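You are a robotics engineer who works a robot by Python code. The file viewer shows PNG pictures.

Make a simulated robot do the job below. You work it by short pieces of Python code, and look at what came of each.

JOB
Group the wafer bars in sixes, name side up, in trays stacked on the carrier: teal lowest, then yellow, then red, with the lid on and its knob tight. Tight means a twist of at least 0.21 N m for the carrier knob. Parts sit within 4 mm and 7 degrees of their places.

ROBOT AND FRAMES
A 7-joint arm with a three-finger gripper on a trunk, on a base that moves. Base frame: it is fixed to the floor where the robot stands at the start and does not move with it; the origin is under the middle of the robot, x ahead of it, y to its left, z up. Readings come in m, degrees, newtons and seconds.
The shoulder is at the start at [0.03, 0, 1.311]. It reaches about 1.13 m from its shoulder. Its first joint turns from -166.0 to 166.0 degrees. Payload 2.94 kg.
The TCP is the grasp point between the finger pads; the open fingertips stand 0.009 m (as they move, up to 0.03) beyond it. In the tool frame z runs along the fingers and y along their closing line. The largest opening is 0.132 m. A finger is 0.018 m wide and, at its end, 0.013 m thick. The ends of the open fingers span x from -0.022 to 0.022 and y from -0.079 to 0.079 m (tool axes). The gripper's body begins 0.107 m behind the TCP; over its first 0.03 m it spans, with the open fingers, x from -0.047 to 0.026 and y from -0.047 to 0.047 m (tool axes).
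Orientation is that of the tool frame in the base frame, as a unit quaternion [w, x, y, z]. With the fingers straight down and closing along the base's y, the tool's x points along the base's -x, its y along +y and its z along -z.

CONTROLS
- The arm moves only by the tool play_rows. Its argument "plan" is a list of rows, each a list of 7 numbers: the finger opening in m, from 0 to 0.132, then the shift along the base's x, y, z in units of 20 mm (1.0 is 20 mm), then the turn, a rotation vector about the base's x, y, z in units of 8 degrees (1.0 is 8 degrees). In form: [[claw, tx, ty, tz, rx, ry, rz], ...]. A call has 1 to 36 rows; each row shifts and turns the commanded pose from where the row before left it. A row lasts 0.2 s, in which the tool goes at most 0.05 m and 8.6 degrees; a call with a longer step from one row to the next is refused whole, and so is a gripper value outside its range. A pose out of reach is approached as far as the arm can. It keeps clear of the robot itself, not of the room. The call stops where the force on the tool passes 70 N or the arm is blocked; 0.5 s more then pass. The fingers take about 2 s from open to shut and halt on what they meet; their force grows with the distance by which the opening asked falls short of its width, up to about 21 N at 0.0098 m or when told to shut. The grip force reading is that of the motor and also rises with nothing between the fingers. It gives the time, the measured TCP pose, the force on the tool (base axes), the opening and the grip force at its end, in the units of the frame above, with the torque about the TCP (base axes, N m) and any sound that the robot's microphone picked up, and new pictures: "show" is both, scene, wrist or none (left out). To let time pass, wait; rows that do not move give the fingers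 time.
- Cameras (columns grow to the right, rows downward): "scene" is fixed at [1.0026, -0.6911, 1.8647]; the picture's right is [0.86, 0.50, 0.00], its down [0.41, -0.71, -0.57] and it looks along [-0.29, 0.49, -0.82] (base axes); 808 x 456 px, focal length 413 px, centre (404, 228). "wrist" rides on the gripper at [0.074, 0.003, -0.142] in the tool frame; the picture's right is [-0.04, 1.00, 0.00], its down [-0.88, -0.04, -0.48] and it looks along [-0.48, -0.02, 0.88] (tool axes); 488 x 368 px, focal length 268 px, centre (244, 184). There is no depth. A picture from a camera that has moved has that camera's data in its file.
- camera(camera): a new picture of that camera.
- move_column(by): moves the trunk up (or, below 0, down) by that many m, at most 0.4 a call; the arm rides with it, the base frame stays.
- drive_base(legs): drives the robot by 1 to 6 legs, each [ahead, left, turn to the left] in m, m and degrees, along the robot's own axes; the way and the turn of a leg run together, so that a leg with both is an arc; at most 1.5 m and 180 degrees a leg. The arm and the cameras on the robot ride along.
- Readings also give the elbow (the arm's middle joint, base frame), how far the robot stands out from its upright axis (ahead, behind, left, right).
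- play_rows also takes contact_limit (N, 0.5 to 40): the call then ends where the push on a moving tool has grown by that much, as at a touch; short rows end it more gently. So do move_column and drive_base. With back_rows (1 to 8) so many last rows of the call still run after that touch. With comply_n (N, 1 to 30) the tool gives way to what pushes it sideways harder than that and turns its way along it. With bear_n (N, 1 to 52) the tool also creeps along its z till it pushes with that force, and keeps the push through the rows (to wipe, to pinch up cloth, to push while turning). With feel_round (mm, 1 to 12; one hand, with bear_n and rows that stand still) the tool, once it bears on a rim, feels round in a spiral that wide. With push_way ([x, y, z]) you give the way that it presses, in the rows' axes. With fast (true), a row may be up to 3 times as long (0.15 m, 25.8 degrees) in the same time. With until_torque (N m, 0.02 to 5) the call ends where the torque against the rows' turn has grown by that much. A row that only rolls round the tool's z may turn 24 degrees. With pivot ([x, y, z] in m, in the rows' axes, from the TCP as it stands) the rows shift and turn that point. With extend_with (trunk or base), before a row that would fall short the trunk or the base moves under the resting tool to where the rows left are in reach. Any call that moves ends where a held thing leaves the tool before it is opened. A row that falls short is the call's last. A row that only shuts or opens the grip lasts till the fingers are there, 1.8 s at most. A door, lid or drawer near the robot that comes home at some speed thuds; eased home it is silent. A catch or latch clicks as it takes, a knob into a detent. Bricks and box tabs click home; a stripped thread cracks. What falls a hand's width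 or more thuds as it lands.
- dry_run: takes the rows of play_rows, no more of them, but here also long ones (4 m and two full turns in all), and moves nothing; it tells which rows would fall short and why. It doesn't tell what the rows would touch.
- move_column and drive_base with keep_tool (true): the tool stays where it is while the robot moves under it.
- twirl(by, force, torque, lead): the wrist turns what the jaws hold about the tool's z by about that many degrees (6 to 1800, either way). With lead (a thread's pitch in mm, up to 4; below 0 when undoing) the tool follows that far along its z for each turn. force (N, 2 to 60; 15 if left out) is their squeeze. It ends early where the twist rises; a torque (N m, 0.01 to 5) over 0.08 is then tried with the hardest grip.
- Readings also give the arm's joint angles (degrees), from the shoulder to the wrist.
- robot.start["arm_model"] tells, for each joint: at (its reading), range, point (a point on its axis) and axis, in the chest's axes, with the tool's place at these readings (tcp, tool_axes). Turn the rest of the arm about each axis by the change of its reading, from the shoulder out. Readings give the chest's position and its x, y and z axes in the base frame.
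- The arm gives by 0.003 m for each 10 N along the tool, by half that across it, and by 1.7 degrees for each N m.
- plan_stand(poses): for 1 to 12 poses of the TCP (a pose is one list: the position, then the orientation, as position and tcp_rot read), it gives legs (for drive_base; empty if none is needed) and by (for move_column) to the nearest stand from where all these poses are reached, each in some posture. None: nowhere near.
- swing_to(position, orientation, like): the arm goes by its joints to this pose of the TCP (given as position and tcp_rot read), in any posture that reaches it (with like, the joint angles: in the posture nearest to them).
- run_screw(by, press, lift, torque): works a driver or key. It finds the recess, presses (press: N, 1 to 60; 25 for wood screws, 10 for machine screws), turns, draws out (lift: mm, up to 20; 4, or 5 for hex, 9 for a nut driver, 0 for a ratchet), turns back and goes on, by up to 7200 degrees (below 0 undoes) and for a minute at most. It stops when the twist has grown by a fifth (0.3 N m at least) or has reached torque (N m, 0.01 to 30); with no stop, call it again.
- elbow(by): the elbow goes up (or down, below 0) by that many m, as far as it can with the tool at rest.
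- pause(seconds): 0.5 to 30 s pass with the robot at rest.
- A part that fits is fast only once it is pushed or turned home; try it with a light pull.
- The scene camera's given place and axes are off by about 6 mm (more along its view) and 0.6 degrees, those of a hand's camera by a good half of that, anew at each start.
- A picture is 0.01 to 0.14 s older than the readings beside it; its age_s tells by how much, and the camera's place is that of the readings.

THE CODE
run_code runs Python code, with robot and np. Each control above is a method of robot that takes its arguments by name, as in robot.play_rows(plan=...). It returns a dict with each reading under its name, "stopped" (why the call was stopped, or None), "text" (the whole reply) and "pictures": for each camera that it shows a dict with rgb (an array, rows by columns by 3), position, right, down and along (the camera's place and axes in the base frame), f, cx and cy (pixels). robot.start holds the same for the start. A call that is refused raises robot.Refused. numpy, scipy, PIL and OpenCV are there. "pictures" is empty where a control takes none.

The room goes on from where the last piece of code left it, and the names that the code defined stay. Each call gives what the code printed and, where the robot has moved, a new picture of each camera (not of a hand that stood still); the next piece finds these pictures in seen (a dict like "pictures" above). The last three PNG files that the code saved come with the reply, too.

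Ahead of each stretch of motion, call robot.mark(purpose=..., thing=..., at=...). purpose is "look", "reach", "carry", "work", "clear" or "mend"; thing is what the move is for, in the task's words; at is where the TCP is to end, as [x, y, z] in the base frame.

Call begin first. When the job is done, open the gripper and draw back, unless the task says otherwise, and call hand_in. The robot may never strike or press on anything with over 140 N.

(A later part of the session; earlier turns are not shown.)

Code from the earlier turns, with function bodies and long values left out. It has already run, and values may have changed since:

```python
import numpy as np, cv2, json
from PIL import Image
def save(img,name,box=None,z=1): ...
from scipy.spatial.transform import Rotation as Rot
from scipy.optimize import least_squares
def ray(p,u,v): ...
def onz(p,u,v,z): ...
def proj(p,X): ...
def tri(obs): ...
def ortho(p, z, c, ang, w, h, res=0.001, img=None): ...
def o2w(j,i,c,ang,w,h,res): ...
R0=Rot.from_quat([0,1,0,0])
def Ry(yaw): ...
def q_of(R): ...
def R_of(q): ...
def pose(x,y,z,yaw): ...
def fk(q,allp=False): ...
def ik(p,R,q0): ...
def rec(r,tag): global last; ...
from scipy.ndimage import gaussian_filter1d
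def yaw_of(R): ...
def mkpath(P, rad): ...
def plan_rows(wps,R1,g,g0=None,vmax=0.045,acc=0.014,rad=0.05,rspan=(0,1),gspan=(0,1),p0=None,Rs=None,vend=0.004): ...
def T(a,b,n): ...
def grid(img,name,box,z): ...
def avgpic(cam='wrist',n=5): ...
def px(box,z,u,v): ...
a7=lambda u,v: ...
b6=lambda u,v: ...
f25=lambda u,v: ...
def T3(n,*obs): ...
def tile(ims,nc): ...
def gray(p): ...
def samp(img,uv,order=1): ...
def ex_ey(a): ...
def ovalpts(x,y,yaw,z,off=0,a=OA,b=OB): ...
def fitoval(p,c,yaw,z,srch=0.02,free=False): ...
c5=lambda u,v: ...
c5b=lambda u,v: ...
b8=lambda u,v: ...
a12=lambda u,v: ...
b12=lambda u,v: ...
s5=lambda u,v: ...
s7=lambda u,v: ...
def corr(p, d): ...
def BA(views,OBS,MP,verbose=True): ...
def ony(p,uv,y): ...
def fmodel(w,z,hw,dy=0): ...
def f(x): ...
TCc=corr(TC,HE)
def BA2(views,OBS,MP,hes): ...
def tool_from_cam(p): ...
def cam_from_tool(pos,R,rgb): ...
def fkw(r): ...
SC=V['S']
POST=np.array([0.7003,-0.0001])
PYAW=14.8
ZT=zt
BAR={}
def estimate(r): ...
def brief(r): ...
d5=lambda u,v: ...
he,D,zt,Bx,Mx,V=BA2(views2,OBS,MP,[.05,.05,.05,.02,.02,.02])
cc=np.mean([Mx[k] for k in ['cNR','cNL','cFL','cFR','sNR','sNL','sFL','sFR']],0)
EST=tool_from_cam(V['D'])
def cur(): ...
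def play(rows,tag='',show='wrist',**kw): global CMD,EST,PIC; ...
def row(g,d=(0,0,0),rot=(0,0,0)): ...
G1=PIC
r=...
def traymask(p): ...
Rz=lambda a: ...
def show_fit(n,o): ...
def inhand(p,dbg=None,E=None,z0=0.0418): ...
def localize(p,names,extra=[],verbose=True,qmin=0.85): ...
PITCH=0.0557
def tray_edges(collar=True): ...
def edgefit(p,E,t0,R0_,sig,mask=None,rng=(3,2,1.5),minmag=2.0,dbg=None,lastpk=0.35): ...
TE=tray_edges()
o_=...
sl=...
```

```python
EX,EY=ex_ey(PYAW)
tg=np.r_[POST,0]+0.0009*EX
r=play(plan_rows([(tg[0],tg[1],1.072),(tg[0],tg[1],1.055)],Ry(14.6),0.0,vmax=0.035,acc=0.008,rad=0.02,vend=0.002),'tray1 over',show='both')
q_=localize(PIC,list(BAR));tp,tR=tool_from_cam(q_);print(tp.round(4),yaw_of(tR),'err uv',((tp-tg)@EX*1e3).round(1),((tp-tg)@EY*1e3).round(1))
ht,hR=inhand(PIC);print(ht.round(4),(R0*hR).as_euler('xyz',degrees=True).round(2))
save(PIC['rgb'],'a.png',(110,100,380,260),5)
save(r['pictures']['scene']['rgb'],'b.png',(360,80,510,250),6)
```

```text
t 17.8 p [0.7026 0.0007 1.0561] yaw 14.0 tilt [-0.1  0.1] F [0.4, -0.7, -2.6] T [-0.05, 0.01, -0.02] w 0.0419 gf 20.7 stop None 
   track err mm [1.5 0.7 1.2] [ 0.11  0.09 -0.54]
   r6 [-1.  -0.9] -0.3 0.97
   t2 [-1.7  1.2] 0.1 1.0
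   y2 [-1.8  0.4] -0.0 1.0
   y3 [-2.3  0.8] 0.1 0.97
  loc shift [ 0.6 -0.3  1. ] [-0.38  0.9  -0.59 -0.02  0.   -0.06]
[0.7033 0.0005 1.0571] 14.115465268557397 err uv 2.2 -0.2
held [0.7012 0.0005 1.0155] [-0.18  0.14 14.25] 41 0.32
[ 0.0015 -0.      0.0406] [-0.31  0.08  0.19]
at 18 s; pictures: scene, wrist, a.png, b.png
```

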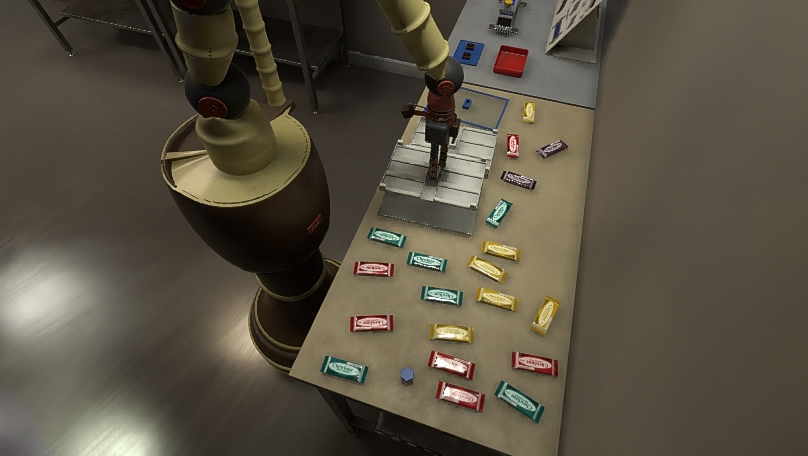

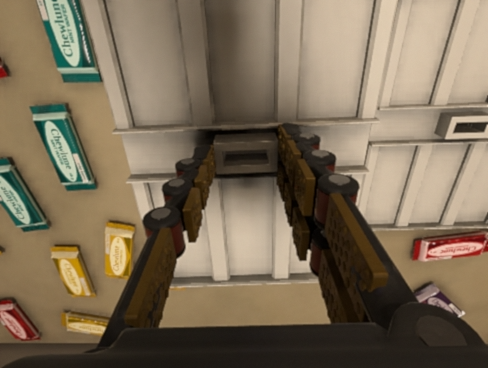

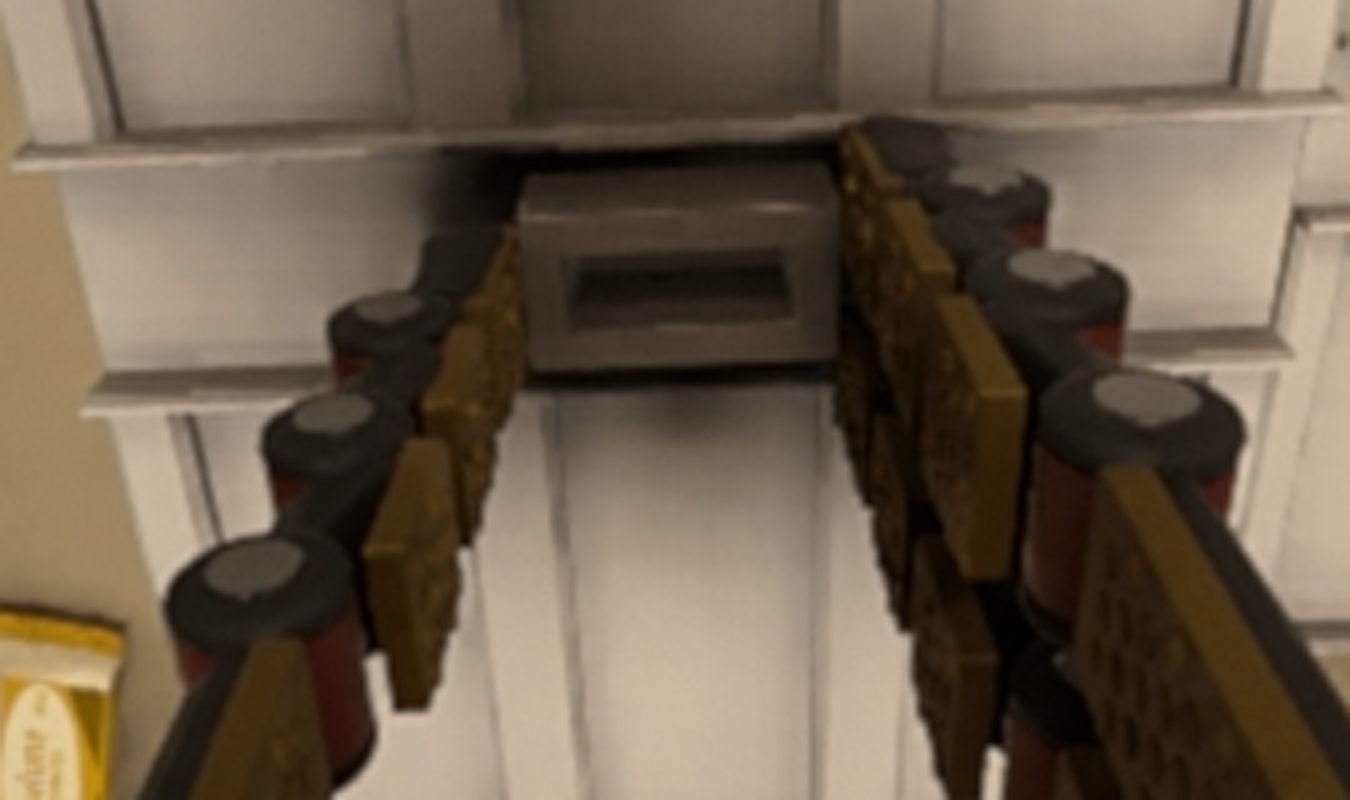

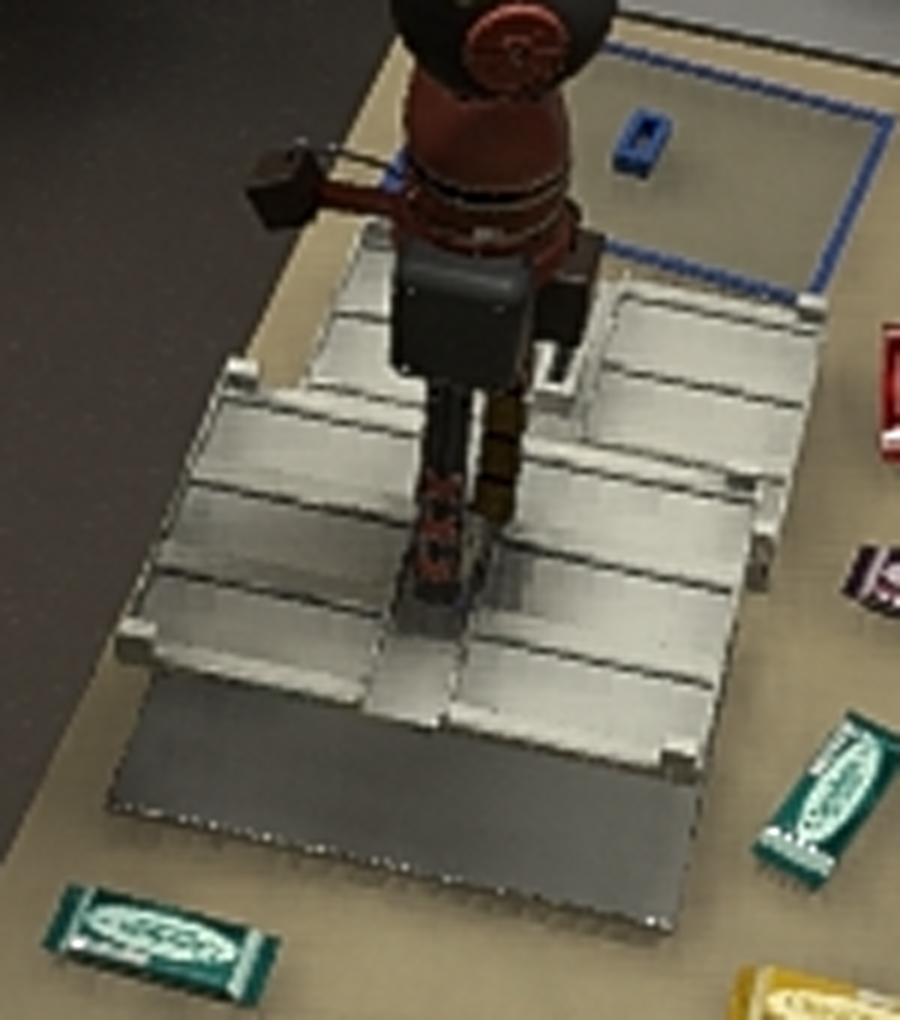

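```python
d=-0.0021*EX+0.0002*EY
r=play([row(0,d*0.6+[0,0,-0.002],(0,0,0.3)),row(0,d*0.4+[0,0,-0.003],(0,0,0.25))],'tray1 over2',contact_limit=4)
def where(names=None,verbose=False):
    q_=localize(PIC,names or list(BAR),verbose=verbose);tp,tR=tool_from_cam(q_)
    e=np.array([(tp-tg)@EX,(tp-tg)@EY]);print('  at',tp.round(4),'yaw %.2f'%yaw_of(tR),'err uv',(e*1e3).round(1));return tp,tR,e
tp,tR,e=where()
if np.abs(e).max()<0.0012:
    d=-e[0]*EX-e[1]*EY
    r=play([row(0,d*0.8+[0,0,-0.001])]+[row(0,(0,0,-0.003))]*9,'tray1 in',contact_limit=4)
    where()
save(PIC['rgb'],'a.png',(110,100,380,260),5)
```

```text
t 18.6 p [0.6997 0.0004 1.0522] yaw 14.6 tilt [0. 0.] F [0.2, 0.6, -1.6] T [0.02, 0.03, -0.01] w 0.0419 gf 20.5 stop None 
   track err mm [0.6 0.4 1.5] [ 0.01 -0.03 -0.36]
  at [0.7005 0.0003 1.0521] yaw 14.67 err uv [-0.6  0.3]
t 21.1 p [0.7007 0.0005 1.0217] yaw 15.1 tilt [0.2 0.3] F [-0.4, -0.1, -3.3] T [-0.03, 0.01, -0.02] w 0.0419 gf 21.2 stop None 
   track err mm [ 0.6  0.4 -1.2] [ 0.24 -0.22  0.18]
  at [ 0.7012 -0.0003  1.0222] yaw 15.14 err uv [-0.1 -0.5]
at 21 s; pictures: scene, wrist, a.png
```

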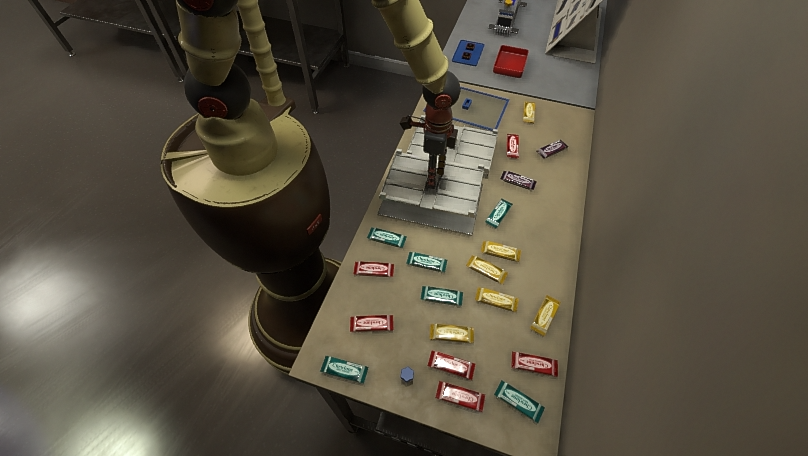

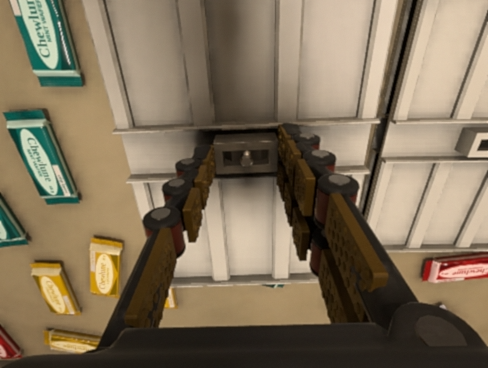

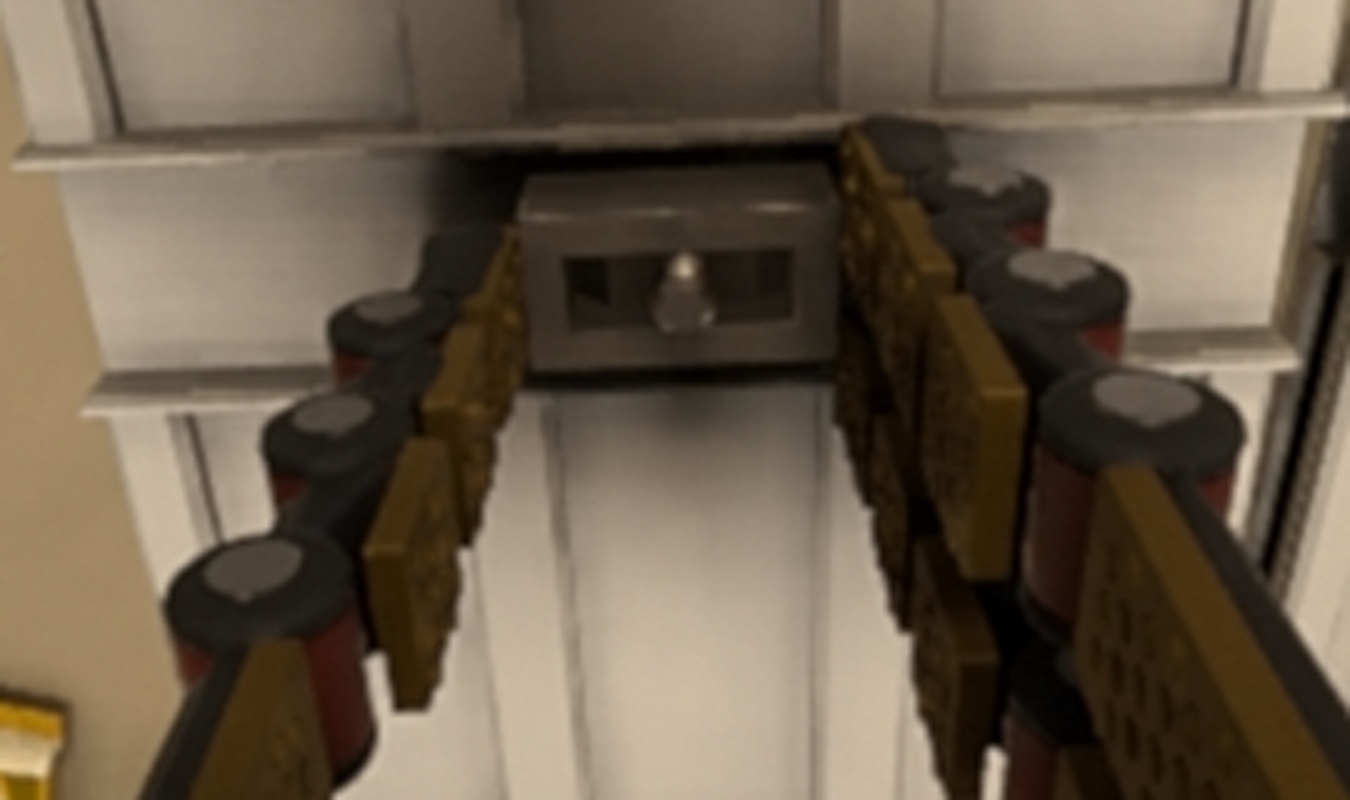

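```python
r=play([row(0,(0,0,-0.005),(0,0,-0.3))]+[row(0,(0,0,-0.005))]*11+[row(0,(0,0,-0.002))]*5,'tray1 down',contact_limit=4)
where()
save(PIC['rgb'],'a.png',None,2.5)
```

```text
t 24.8 p [0.7011 0.0005 0.9584] yaw 14.6 tilt [-0.   0.3] F [1.3, -2.2, -1.0] T [0.01, 0.04, 0.02] w 0.0419 gf 20.9 stop stopped in row 16: the force on the tool changed by as much as was asked; the commanded pose now lies on the row's line, as far along as the tool got {'stopped in row 16': "the force on the tool changed by as much as was asked; the commanded pose now lies on the row's line, as far along as the tool got"}
  at [0.7009 0.0004 0.9582] yaw 14.62 err uv [-0.2  0.3]
at 25 s; pictures: scene, wrist, a.png
```

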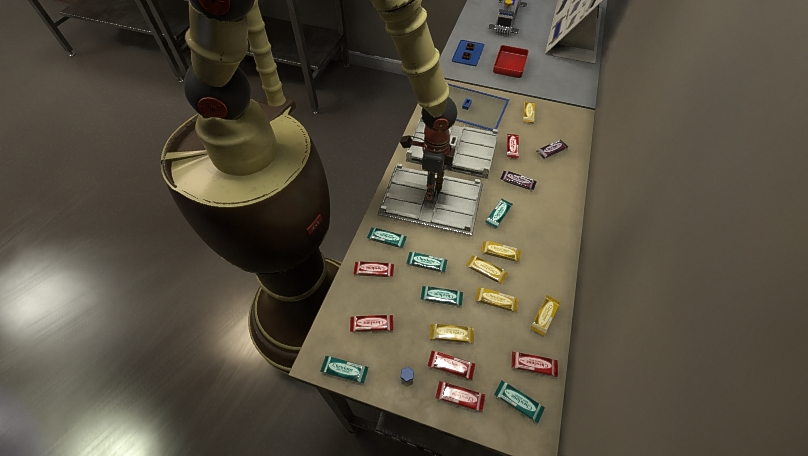

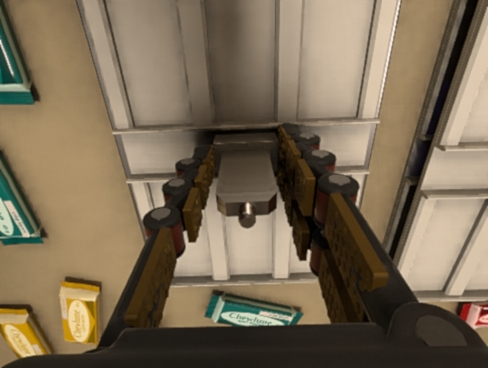

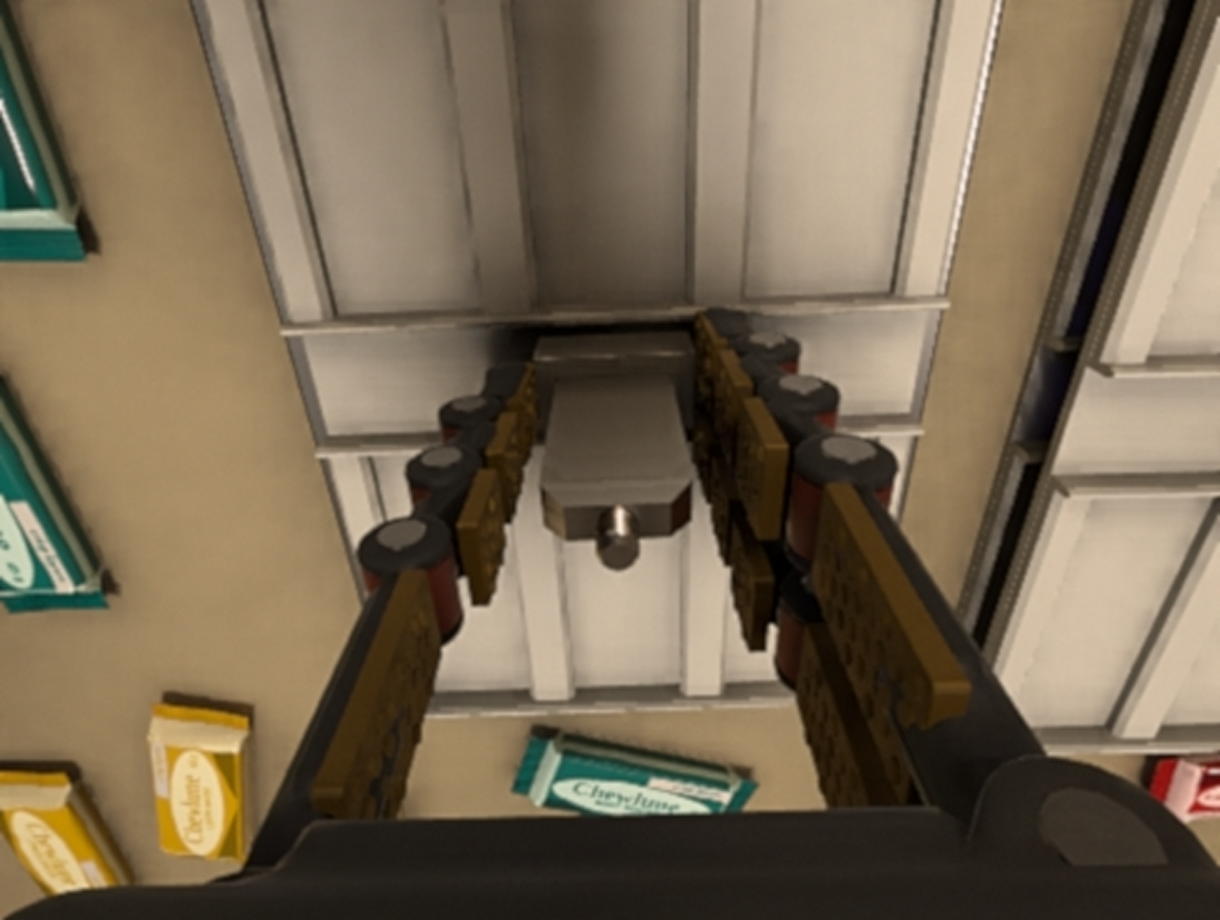

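```python
POSTPIC=PIC
c,a=BAR['t1']
robot.mark(purpose='clear',thing='first tray',at=[0.701,0.0,1.055])
r=play([row(0.056),row(0.056)],'tray1 open')
o_=edgefit(PIC,tray_edges(False),np.r_[POST,0.916],Rz(PYAW),[3,3,3,.3,.3,2],traymask(PIC));show_fit('tray',o_)
robot.mark(purpose='reach',thing='teal wafer bar',at=[c[0],c[1],0.938])
p0=cur()[0]
rows=plan_rows([(p0[0],p0[1],1.075),(c[0],c[1],1.03),(c[0],c[1],0.955)],Ry(a),0.056,rad=[(0.035,0.06),(0.08,0.06)],rspan=(0.3,0.8),acc=0.012,vend=0.002)
r=play(rows,'t1 pre',show='both')
print(fitoval(PIC,c,a,ZT,0.005,True),c,a)
Image.fromarray(ortho(PIC,ZT,c,a,0.1,0.14,0.000125)).save('a.png')
save(r['pictures']['scene']['rgb'],'b.png',(340,100,510,270),6)
```

```text
t 26.0 p [0.7011 0.0006 0.958 ] yaw 14.6 tilt [-0.   0.2] F [0.6, 1.3, 0.0] T [-0.01, 0.01, -0.01] w 0.0555 gf 0.0 stop None {'mean force': [0.1, -0.61, -0.26]}
   track err mm [ 0.   0.1 -0.4] [-0.08  0.02 -0.  ]
tray [0.6994 0.0001 0.9175] [-0.08  0.19 14.77] 40 0.29
t 28.7 p [ 0.6538 -0.1777  0.9552] yaw 12.5 tilt [0.1 0. ] F [1.0, 0.4, -0.1] T [0.0, -0.02, 0.0] w 0.0555 gf 0.0 stop None 
   track err mm [-1.8  1.3  0.2] [ 0.01 -0.12  0.27]
(array([ 0.6601938 , -0.17472771,  0.91429234]), np.float64(17.82893235923074), np.float64(0.125), array([ 2.65218048, -7.22427788])) [ 0.65591296 -0.17902814] 12.270388742980053
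at 29 s; pictures: scene, wrist, a.png, b.png
```

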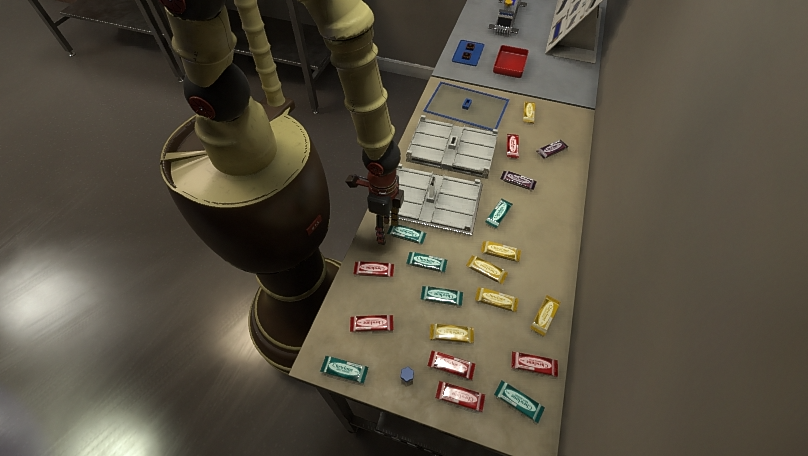

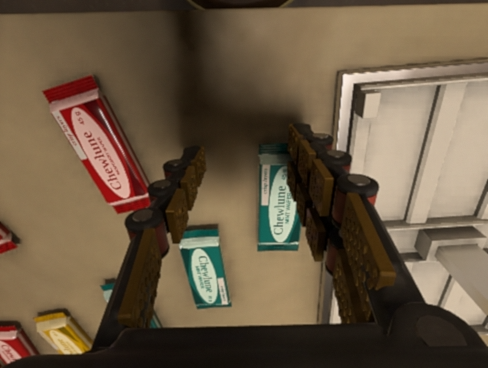

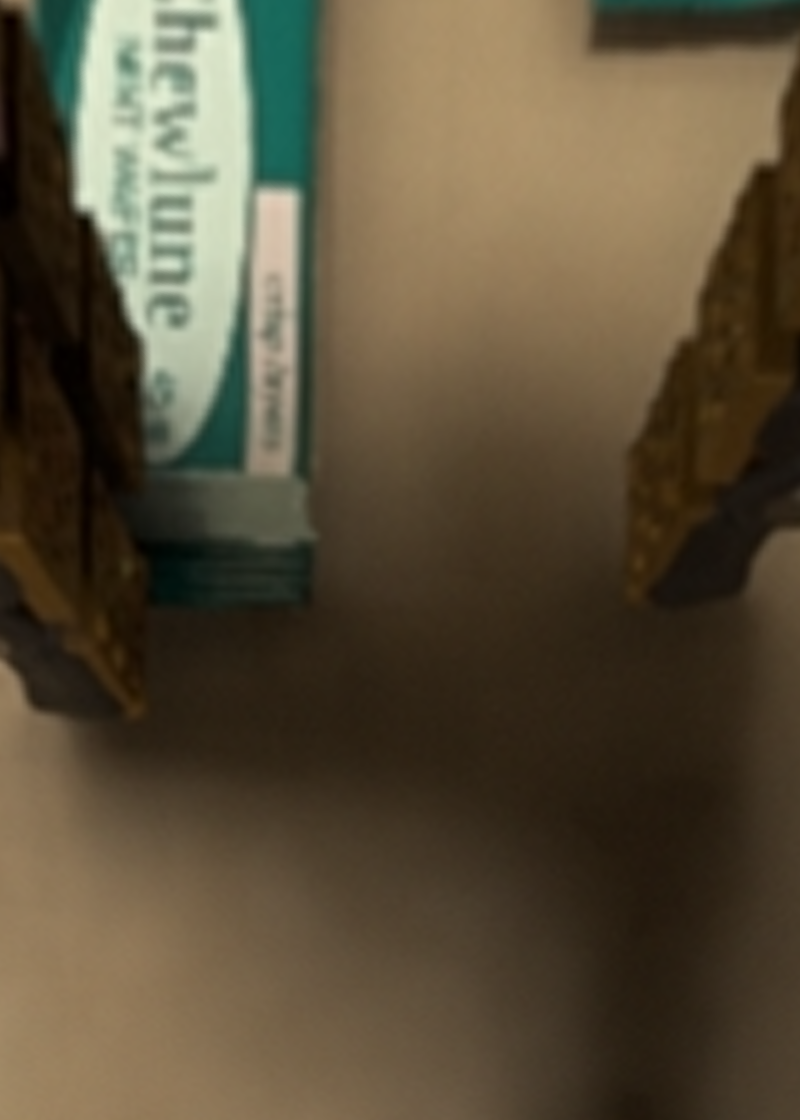

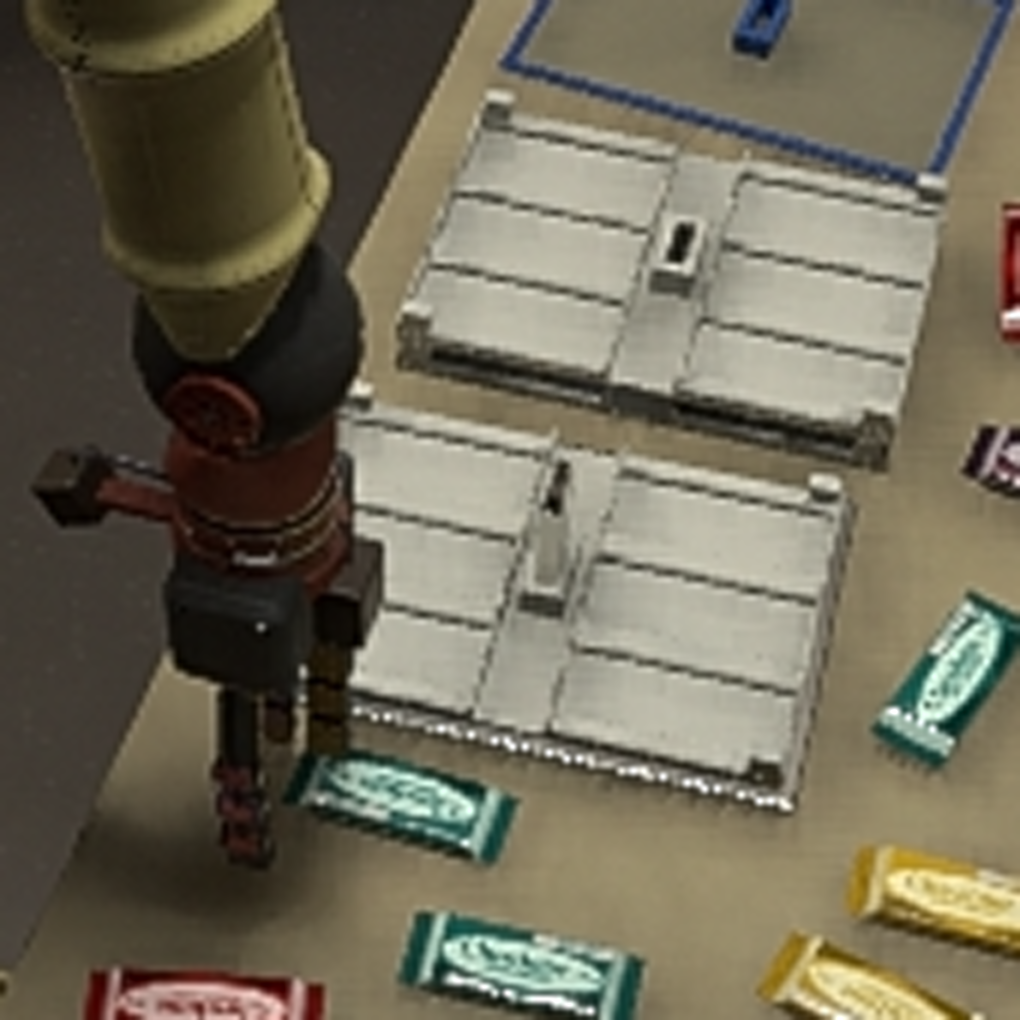

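```python
def scenepic():
    q=dict(SC);q.pop('_g',None);q['rgb']=robot.camera(camera='scene')['pictures']['scene']['rgb'];return q
def survey(names=None):
    sp=scenepic()
    for k in names or BAR:
        X,w,q,_=fitoval(sp,*BAR[k],ZT,0.006);print(k,((X[:2]-BAR[k][0])*1e3).round(1),round(w-BAR[k][1],1),round(q,2),end=' | ')
    print()
survey()
ex,ey=ex_ey(a);c2=c+(0.049*ex+0.03*ey)[:2]
print(fitoval(PIC,c2,a,ZT,0.008,True));print(fitoval(scenepic(),c2,a,ZT,0.008))
q_=localize(PIC,[k for k in BAR if k!='t1'])
X,w,q,_=fitoval(q_,c2,a,ZT,0.008);print(X,w,q)
print('rel carrier',(X[:2]-POST)@EX[:2],(X[:2]-POST)@EY[:2])
o_=edgefit(q_,tray_edges(False),np.r_[POST,0.917],Rz(PYAW),[3,3,3,.3,.3,2],traymask(q_));show_fit('tray',o_)
save(PIC['rgb'],'a.png',None,2.5)
Image.fromarray(np.hstack([ortho(q_,ZT,X,w,0.07,0.14,0.000125),ortho(q_,ZT,BAR['r1'][0],BAR['r1'][1],0.08,0.14,0.000125)])).save('b.png')
for k,cx,aa in (('t1',X,w),('r1',np.r_[BAR['r1'][0],ZT],BAR['r1'][1])):
    e1,e2=ex_ey(aa);d=q_['position']-cx;print(k,d@e1,d@e2,d[2])
```

```text
p1 [ 0.1 -0.4] 0.7 0.88 | r1 [-0.7 -0.1] 0.0 0.97 | r2 [0.4 0.1] 0.4 0.92 | r3 [-0.3 -0.8] 2.4 0.96 | r4 [-0.2 -0.2] -0.8 0.92 | r5 [-0.1 -0.2] 0.1 0.99 | r6 [-0.2  0.2] 0.5 1.0 | t1 [ 4.7 -4.8] 4.6 0.11 | t2 [-0.   0.6] 0.1 0.93 | t3 [ 0.  -0.1] -0.0 0.85 | t4 [ 0.5 -0.2] -1.0 0.97 | t5 [-0.1 -0.2] 0.2 0.97 | t6 [ 0.2 -0. ] 0.3 0.96 | y1 [ 0.2 -0.2] -0.0 0.99 | y2 [-0.5 -0.1] 0.3 0.99 | y3 [-0.5 -0.2] -0.2 0.99 | y4 [-1.1 -1.1] 0.6 0.86 | y5 [0.3 0.4] -0.1 1.0 | y6 [ 0.2 -0.6] 0.0 0.99 | 
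(array([ 0.69702445, -0.13960995,  0.91429234]), np.float64(10.918313358960567), np.float64(0.8194444444444444), array([-0.01018445, -0.08924371]))
(array([ 0.69674894, -0.14056712,  0.91429234]), np.float64(10.420857081026936), np.float64(0.9027777777777778), array([], dtype=float64))
   r1 [0.5 0.9] 0.1 1.0
   t2 [0.1 1.3] 0.5 1.0
  loc shift [-0.2 -0.9 -0. ] [-0.74 -0.38 -0.16 -0.01 -0.05  0.08]
[ 0.69684138 -0.14061063  0.91429234] 10.817867847052632 0.8194444444444444
rel carrier -0.039236715433745774 -0.13496547439396167
tray [ 0.6991 -0.0021  0.9184] [-0.16  0.03 14.7 ] 20 0.23
t1 -0.12032924613530606 -0.03002114941962648 0.18146824865137046
r1 -0.04546250927259941 0.11960052322524493 0.18146824865137046
at 29 s; pictures: a.png, b.png
```

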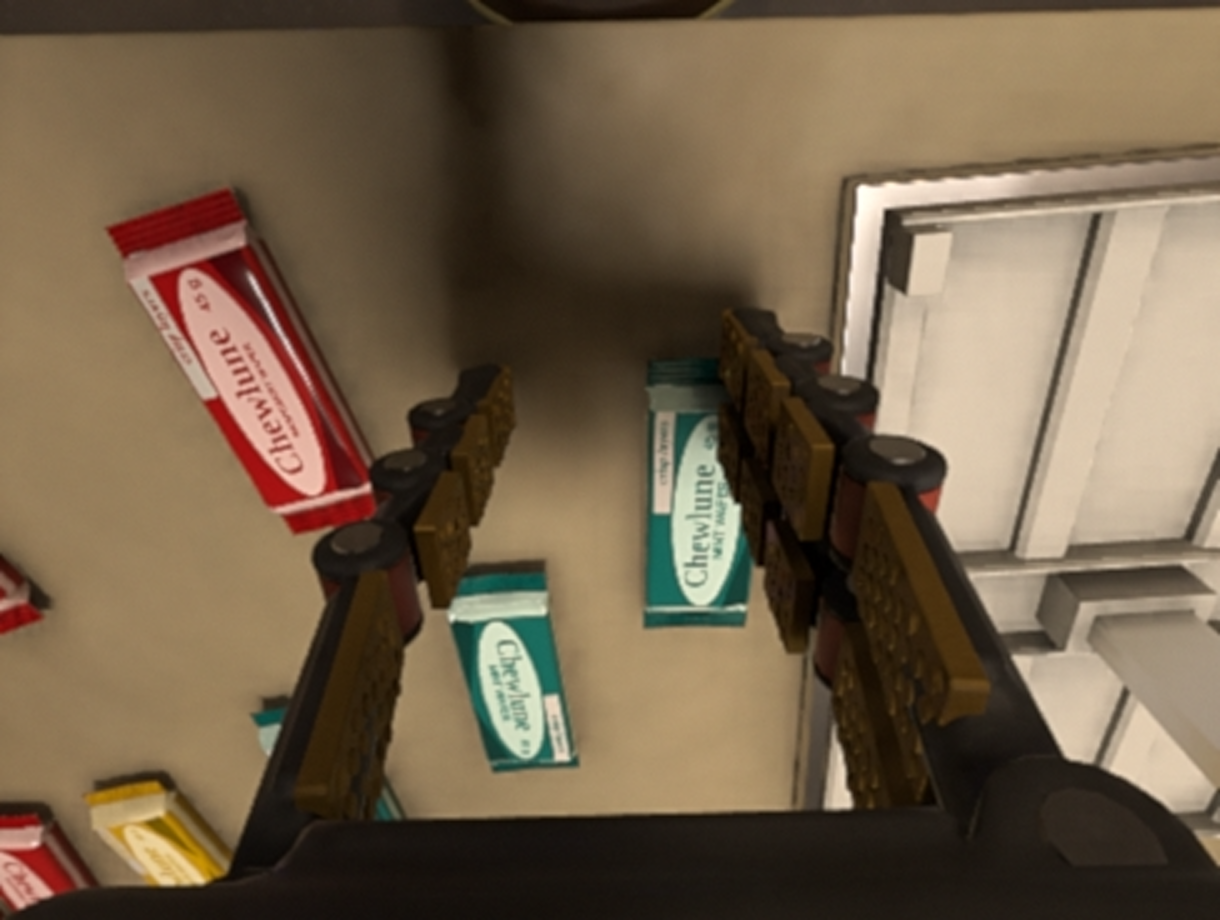

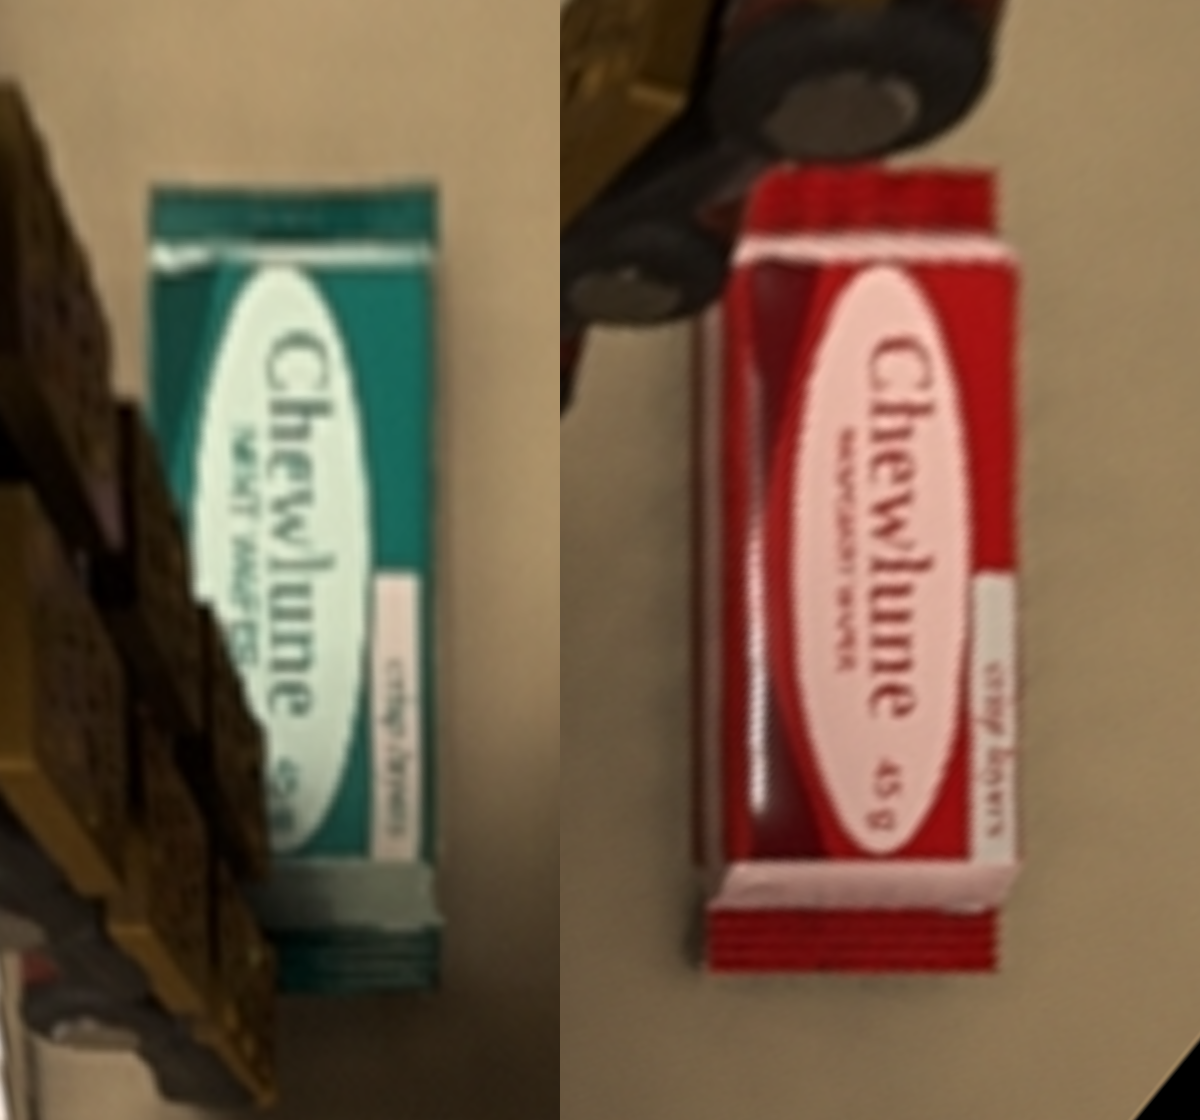

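```python
BAR['t1']=(X[:2].copy(),10.7)
ZG=0.9375
def seebar(k,srch=0.006):
    X,w,q,_=fitoval(PIC,*BAR[k],ZT,srch)
    tp,tR=EST;e=tR.inv().apply(X-tp)
    print('  bar',k,X.round(4),round(w,1),'q',round(q,2),'in tool',(e*1e3).round(1),'dyaw %.1f'%(w-yaw_of(tR)))
    return X,w,q
c,a=BAR['t1']
robot.mark(purpose='reach',thing='teal wafer bar',at=[c[0],c[1],ZG])
r=play(plan_rows([(c[0],c[1],0.957),(c[0],c[1],0.950)],Ry(a),0.046,rad=0.02,acc=0.008,vend=0.002),'t1 pre2')
X,w,q=seebar('t1')
if q>0.85:
    d=np.r_[X[:2],ZG]-EST[0]
    dz=d[2];d[2]=0
    r=play([row(0.046,d+[0,0,dz*0.2],(0,0,w-yaw_of(EST[1]))),row(0.046,(0,0,dz*0.4)),row(0.046,(0,0,dz*0.4))],'t1 down',contact_limit=4)
    seebar('t1')
    if not r['stopped']:
        r=play([row(0.032),row(0.032)],'t1 grip');seebar('t1')
save(PIC['rgb'],'a.png',None,2.5)
```

```text
t 30.4 p [ 0.6957 -0.1403  0.9504] yaw 10.4 tilt [ 0.1 -0.1] F [0.4, 0.1, 0.3] T [0.0, -0.02, -0.01] w 0.0455 gf 0.0 stop None 
   track err mm [-0.8  0.5  0.6] [-0.13 -0.15 -0.2 ]
  bar t1 [ 0.6968 -0.1398  0.9143] 11.0 q 0.97 in tool [-0.6  0.3 36.3] dyaw 0.5
t 32.1 p [ 0.6966 -0.1406  0.9373] yaw 10.9 tilt [ 0.1 -0.3] F [0.1, -0.3, 0.2] T [-0.03, 0.0, -0.02] w 0.0455 gf 0.1 stop None 
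   track err mm [-0.5 -0.4  0.2] [-0.24 -0.11 -0.13]
  bar t1 [ 0.6971 -0.1405  0.9143] 10.9 q 0.99 in tool [-0.2  0.1 23. ] dyaw -0.1
t 33.6 p [ 0.6966 -0.141   0.937 ] yaw 10.9 tilt [ 0.  -0.3] F [-0.9, 0.4, -0.3] T [-0.02, 0.0, -0.02] w 0.0368 gf 10.5 stop None {'mean force': [-0.23, -0.08, -0.06]}
   track err mm [-0.4 -0.7 -0.2] [-0.2   0.01 -0.08]
  bar t1 [ 0.6967 -0.1403  0.9143] 10.8 q 0.99 in tool [ 0.   0.8 22.7] dyaw -0.1
at 34 s; pictures: scene, wrist, a.png
```

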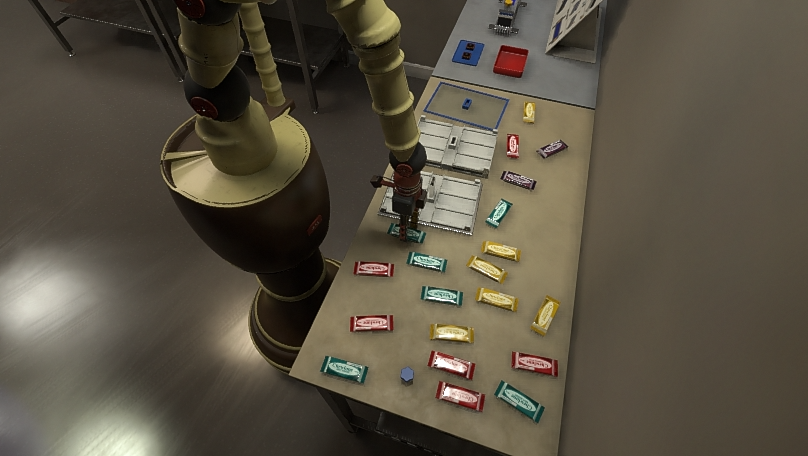

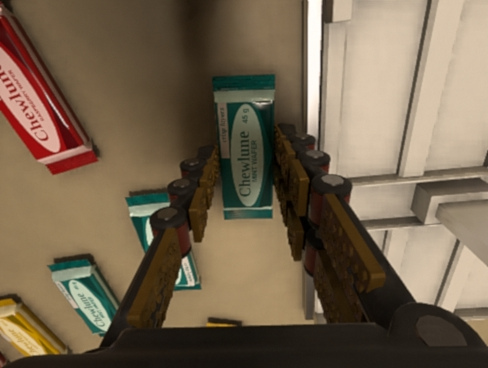

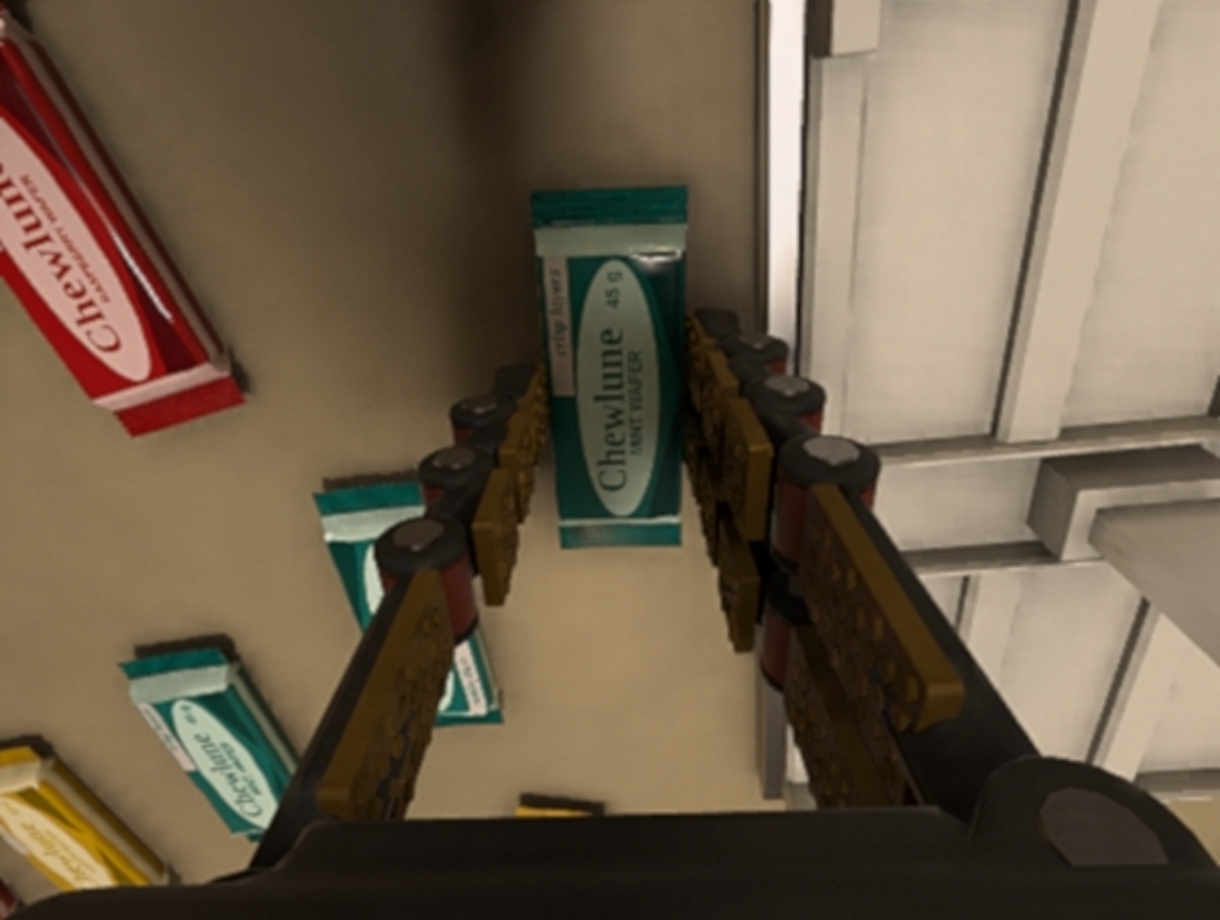

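```python
TRAY=dict(c=np.array([0.6996,0.0]),z=0.9175,yaw=14.77)
PX=0.0733
TE0=tray_edges(False)
def pocket(i,j,T=None):
    T=T or TRAY;ex,ey=ex_ey(T['yaw']);return np.r_[T['c'],T['z']]+i*PX*ex+j*PITCH*ey
def heldbar(zt_tool):
    p=cam_from_tool(np.array([0,0,1.0]),Ry(0),PIC['rgb'])
    X,w,q,sc=fitoval(p,np.zeros(2),0,1-zt_tool,0.005,True)
    X,w,q,_=fitoval(p,np.zeros(2),0,1-zt_tool,0.005)
    print('  held bar off',(X[:2]*1e3).round(1),'yaw %.1f q %.2f'%(w,q),'scale %',(sc*[2,5]).round(1))
    return X[:2],w,q
def rows_poses(rows,p,R):
    out=[(p,R)]
    for w in rows:
        for k in range(4):
            p=p+np.array(w[1:4])*0.005;R=Rot.from_rotvec(np.radians(np.array(w[4:7])*2))*R;out.append((p,R))
    return out
def boxpts(x,y,z,n=(7,5,3)): return np.stack(np.meshgrid(np.linspace(*x,n[0]),np.linspace(*y,n[1]),np.linspace(*z,n[2])),-1).reshape(-1,3)
HANDP=np.vstack([boxpts((-.022,.022),(-.042,.042),(0.0,.031),(3,9,3)),boxpts((-.023,.023),(-.055,.055),(-.107,0.0),(3,11,8)),boxpts((-.05,.09),(-.05,.05),(-.13,-.107))])
BARP=boxpts((-.052,.052),(-.019,.019),(0.022,0.035),(11,5,2))
STACKTOP=0.946
def clearance(rows,bar=True,pts=None):
    P=pts if pts is not None else (np.vstack([HANDP,BARP]) if bar else HANDP)
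    obst={'post':(POST,PYAW,(.005,.015),1.005),'collar':(POST,PYAW,(.011,.021),TRAY['z']+0.016),'stack':(np.array([.6625,.215]),13.6,(.131,.089),STACKTOP)}
    for i in (-1,1):
        for j in (-1,1): obst['c%d%d'%(i,j)]=(POST+(i*0.12*EX+j*0.082*EY)[:2],PYAW,(.009,.005),TRAY['z']+0.019)
    obst['tray']=(POST,PYAW,(.13,.087),TRAY['z']+0.012)
    out={}
    W=np.vstack([p+R.apply(P) for p,R in rows_poses(rows,*cur())])
    for k,(c,a,h,top) in obst.items():
        ex,ey=ex_ey(a);d=W-np.r_[c,0]
        out[k]=round(float(np.min(np.linalg.norm(np.maximum(0,np.stack([abs(d@ex)-h[0],abs(d@ey)-h[1],W[:,2]-top],1)),axis=1)))*1e3)
    return out
def seetray(dbg=None):
    o_=edgefit(PIC,TE0,np.r_[TRAY['c'],TRAY['z']],Rz(TRAY['yaw']),[2,2,.7,.15,.15,1],traymask(PIC),dbg=dbg);show_fit('  tray',o_)
    return dict(c=o_[0][:2],z=o_[0][2],yaw=o_[1].as_euler('xyz',degrees=True)[2])
def place_err(i,j,dbg=None):
    T=seetray(dbg);off,w,q=heldbar(HZ)
    tp,tR=EST;bc=tp+tR.apply([-off[0],off[1],HZ+0.006])
    ex,ey=ex_ey(T['yaw']);d=pocket(i,j,T)-bc;dy=T['yaw']-(yaw_of(tR)+w)
    print('  to pocket u,v mm',round(d@ex*1e3,1),round(d@ey*1e3,1),'yaw',round(dy,1),'tcp over floor',round((tp[2]-T['z'])*1e3,1))
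    return np.r_[d[:2],0],dy,tp[2]-T['z']
HZ=EST[0][2]-ZT
off,w,q=heldbar(HZ)
i,j=-1,-1
P=pocket(i,j)-off[0]*EX-off[1]*EY;p0=cur()[0];zc=TRAY['z']+0.085
rows=plan_rows([(p0[0],p0[1],zc),(P[0],P[1],zc),(P[0],P[1],TRAY['z']+0.048)],Ry(TRAY['yaw']-w),0.032,rad=[(0.03,0.05),(0.05,0.03)],rspan=(0.2,0.8),acc=0.012,vend=0.002)
print(len(rows),clearance(rows))
robot.mark(purpose='carry',thing='teal wafer bar',at=[P[0],P[1],TRAY['z']+0.037])
del BAR['t1']
r=play(rows,'t1 hover')
d,dy,h=place_err(i,j,'a.png')
```

```text
held bar off [-0.   0.8] yaw -0.1 q 0.99 scale % [-0.4 -1.3]
8 {'post': 28, 'collar': 19, 'stack': 133, 'c-1-1': 2, 'c-11': 85, 'c1-1': 102, 'c11': 175, 'tray': 1}
t 35.6 p [ 0.6404 -0.0747  0.9676] yaw 14.9 tilt [ 0.  -0.1] F [0.8, -0.8, 0.0] T [-0.02, 0.04, 0.0] w 0.0368 gf 9.7 stop None 
   track err mm [-2.2 -1.2  1.8] [-0.11 -0.01  0.09]
  tray [ 0.6988 -0.0008  0.9179] [-0.01  0.33 14.9 ] 36 0.19
  held bar off [-0.   0.7] yaw -0.1 q 0.99 scale % [-0.5 -1.3]
  to pocket u,v mm 1.6 -0.1 yaw 0.0 tcp over floor 49.4
at 36 s; pictures: scene, wrist, a.png
```

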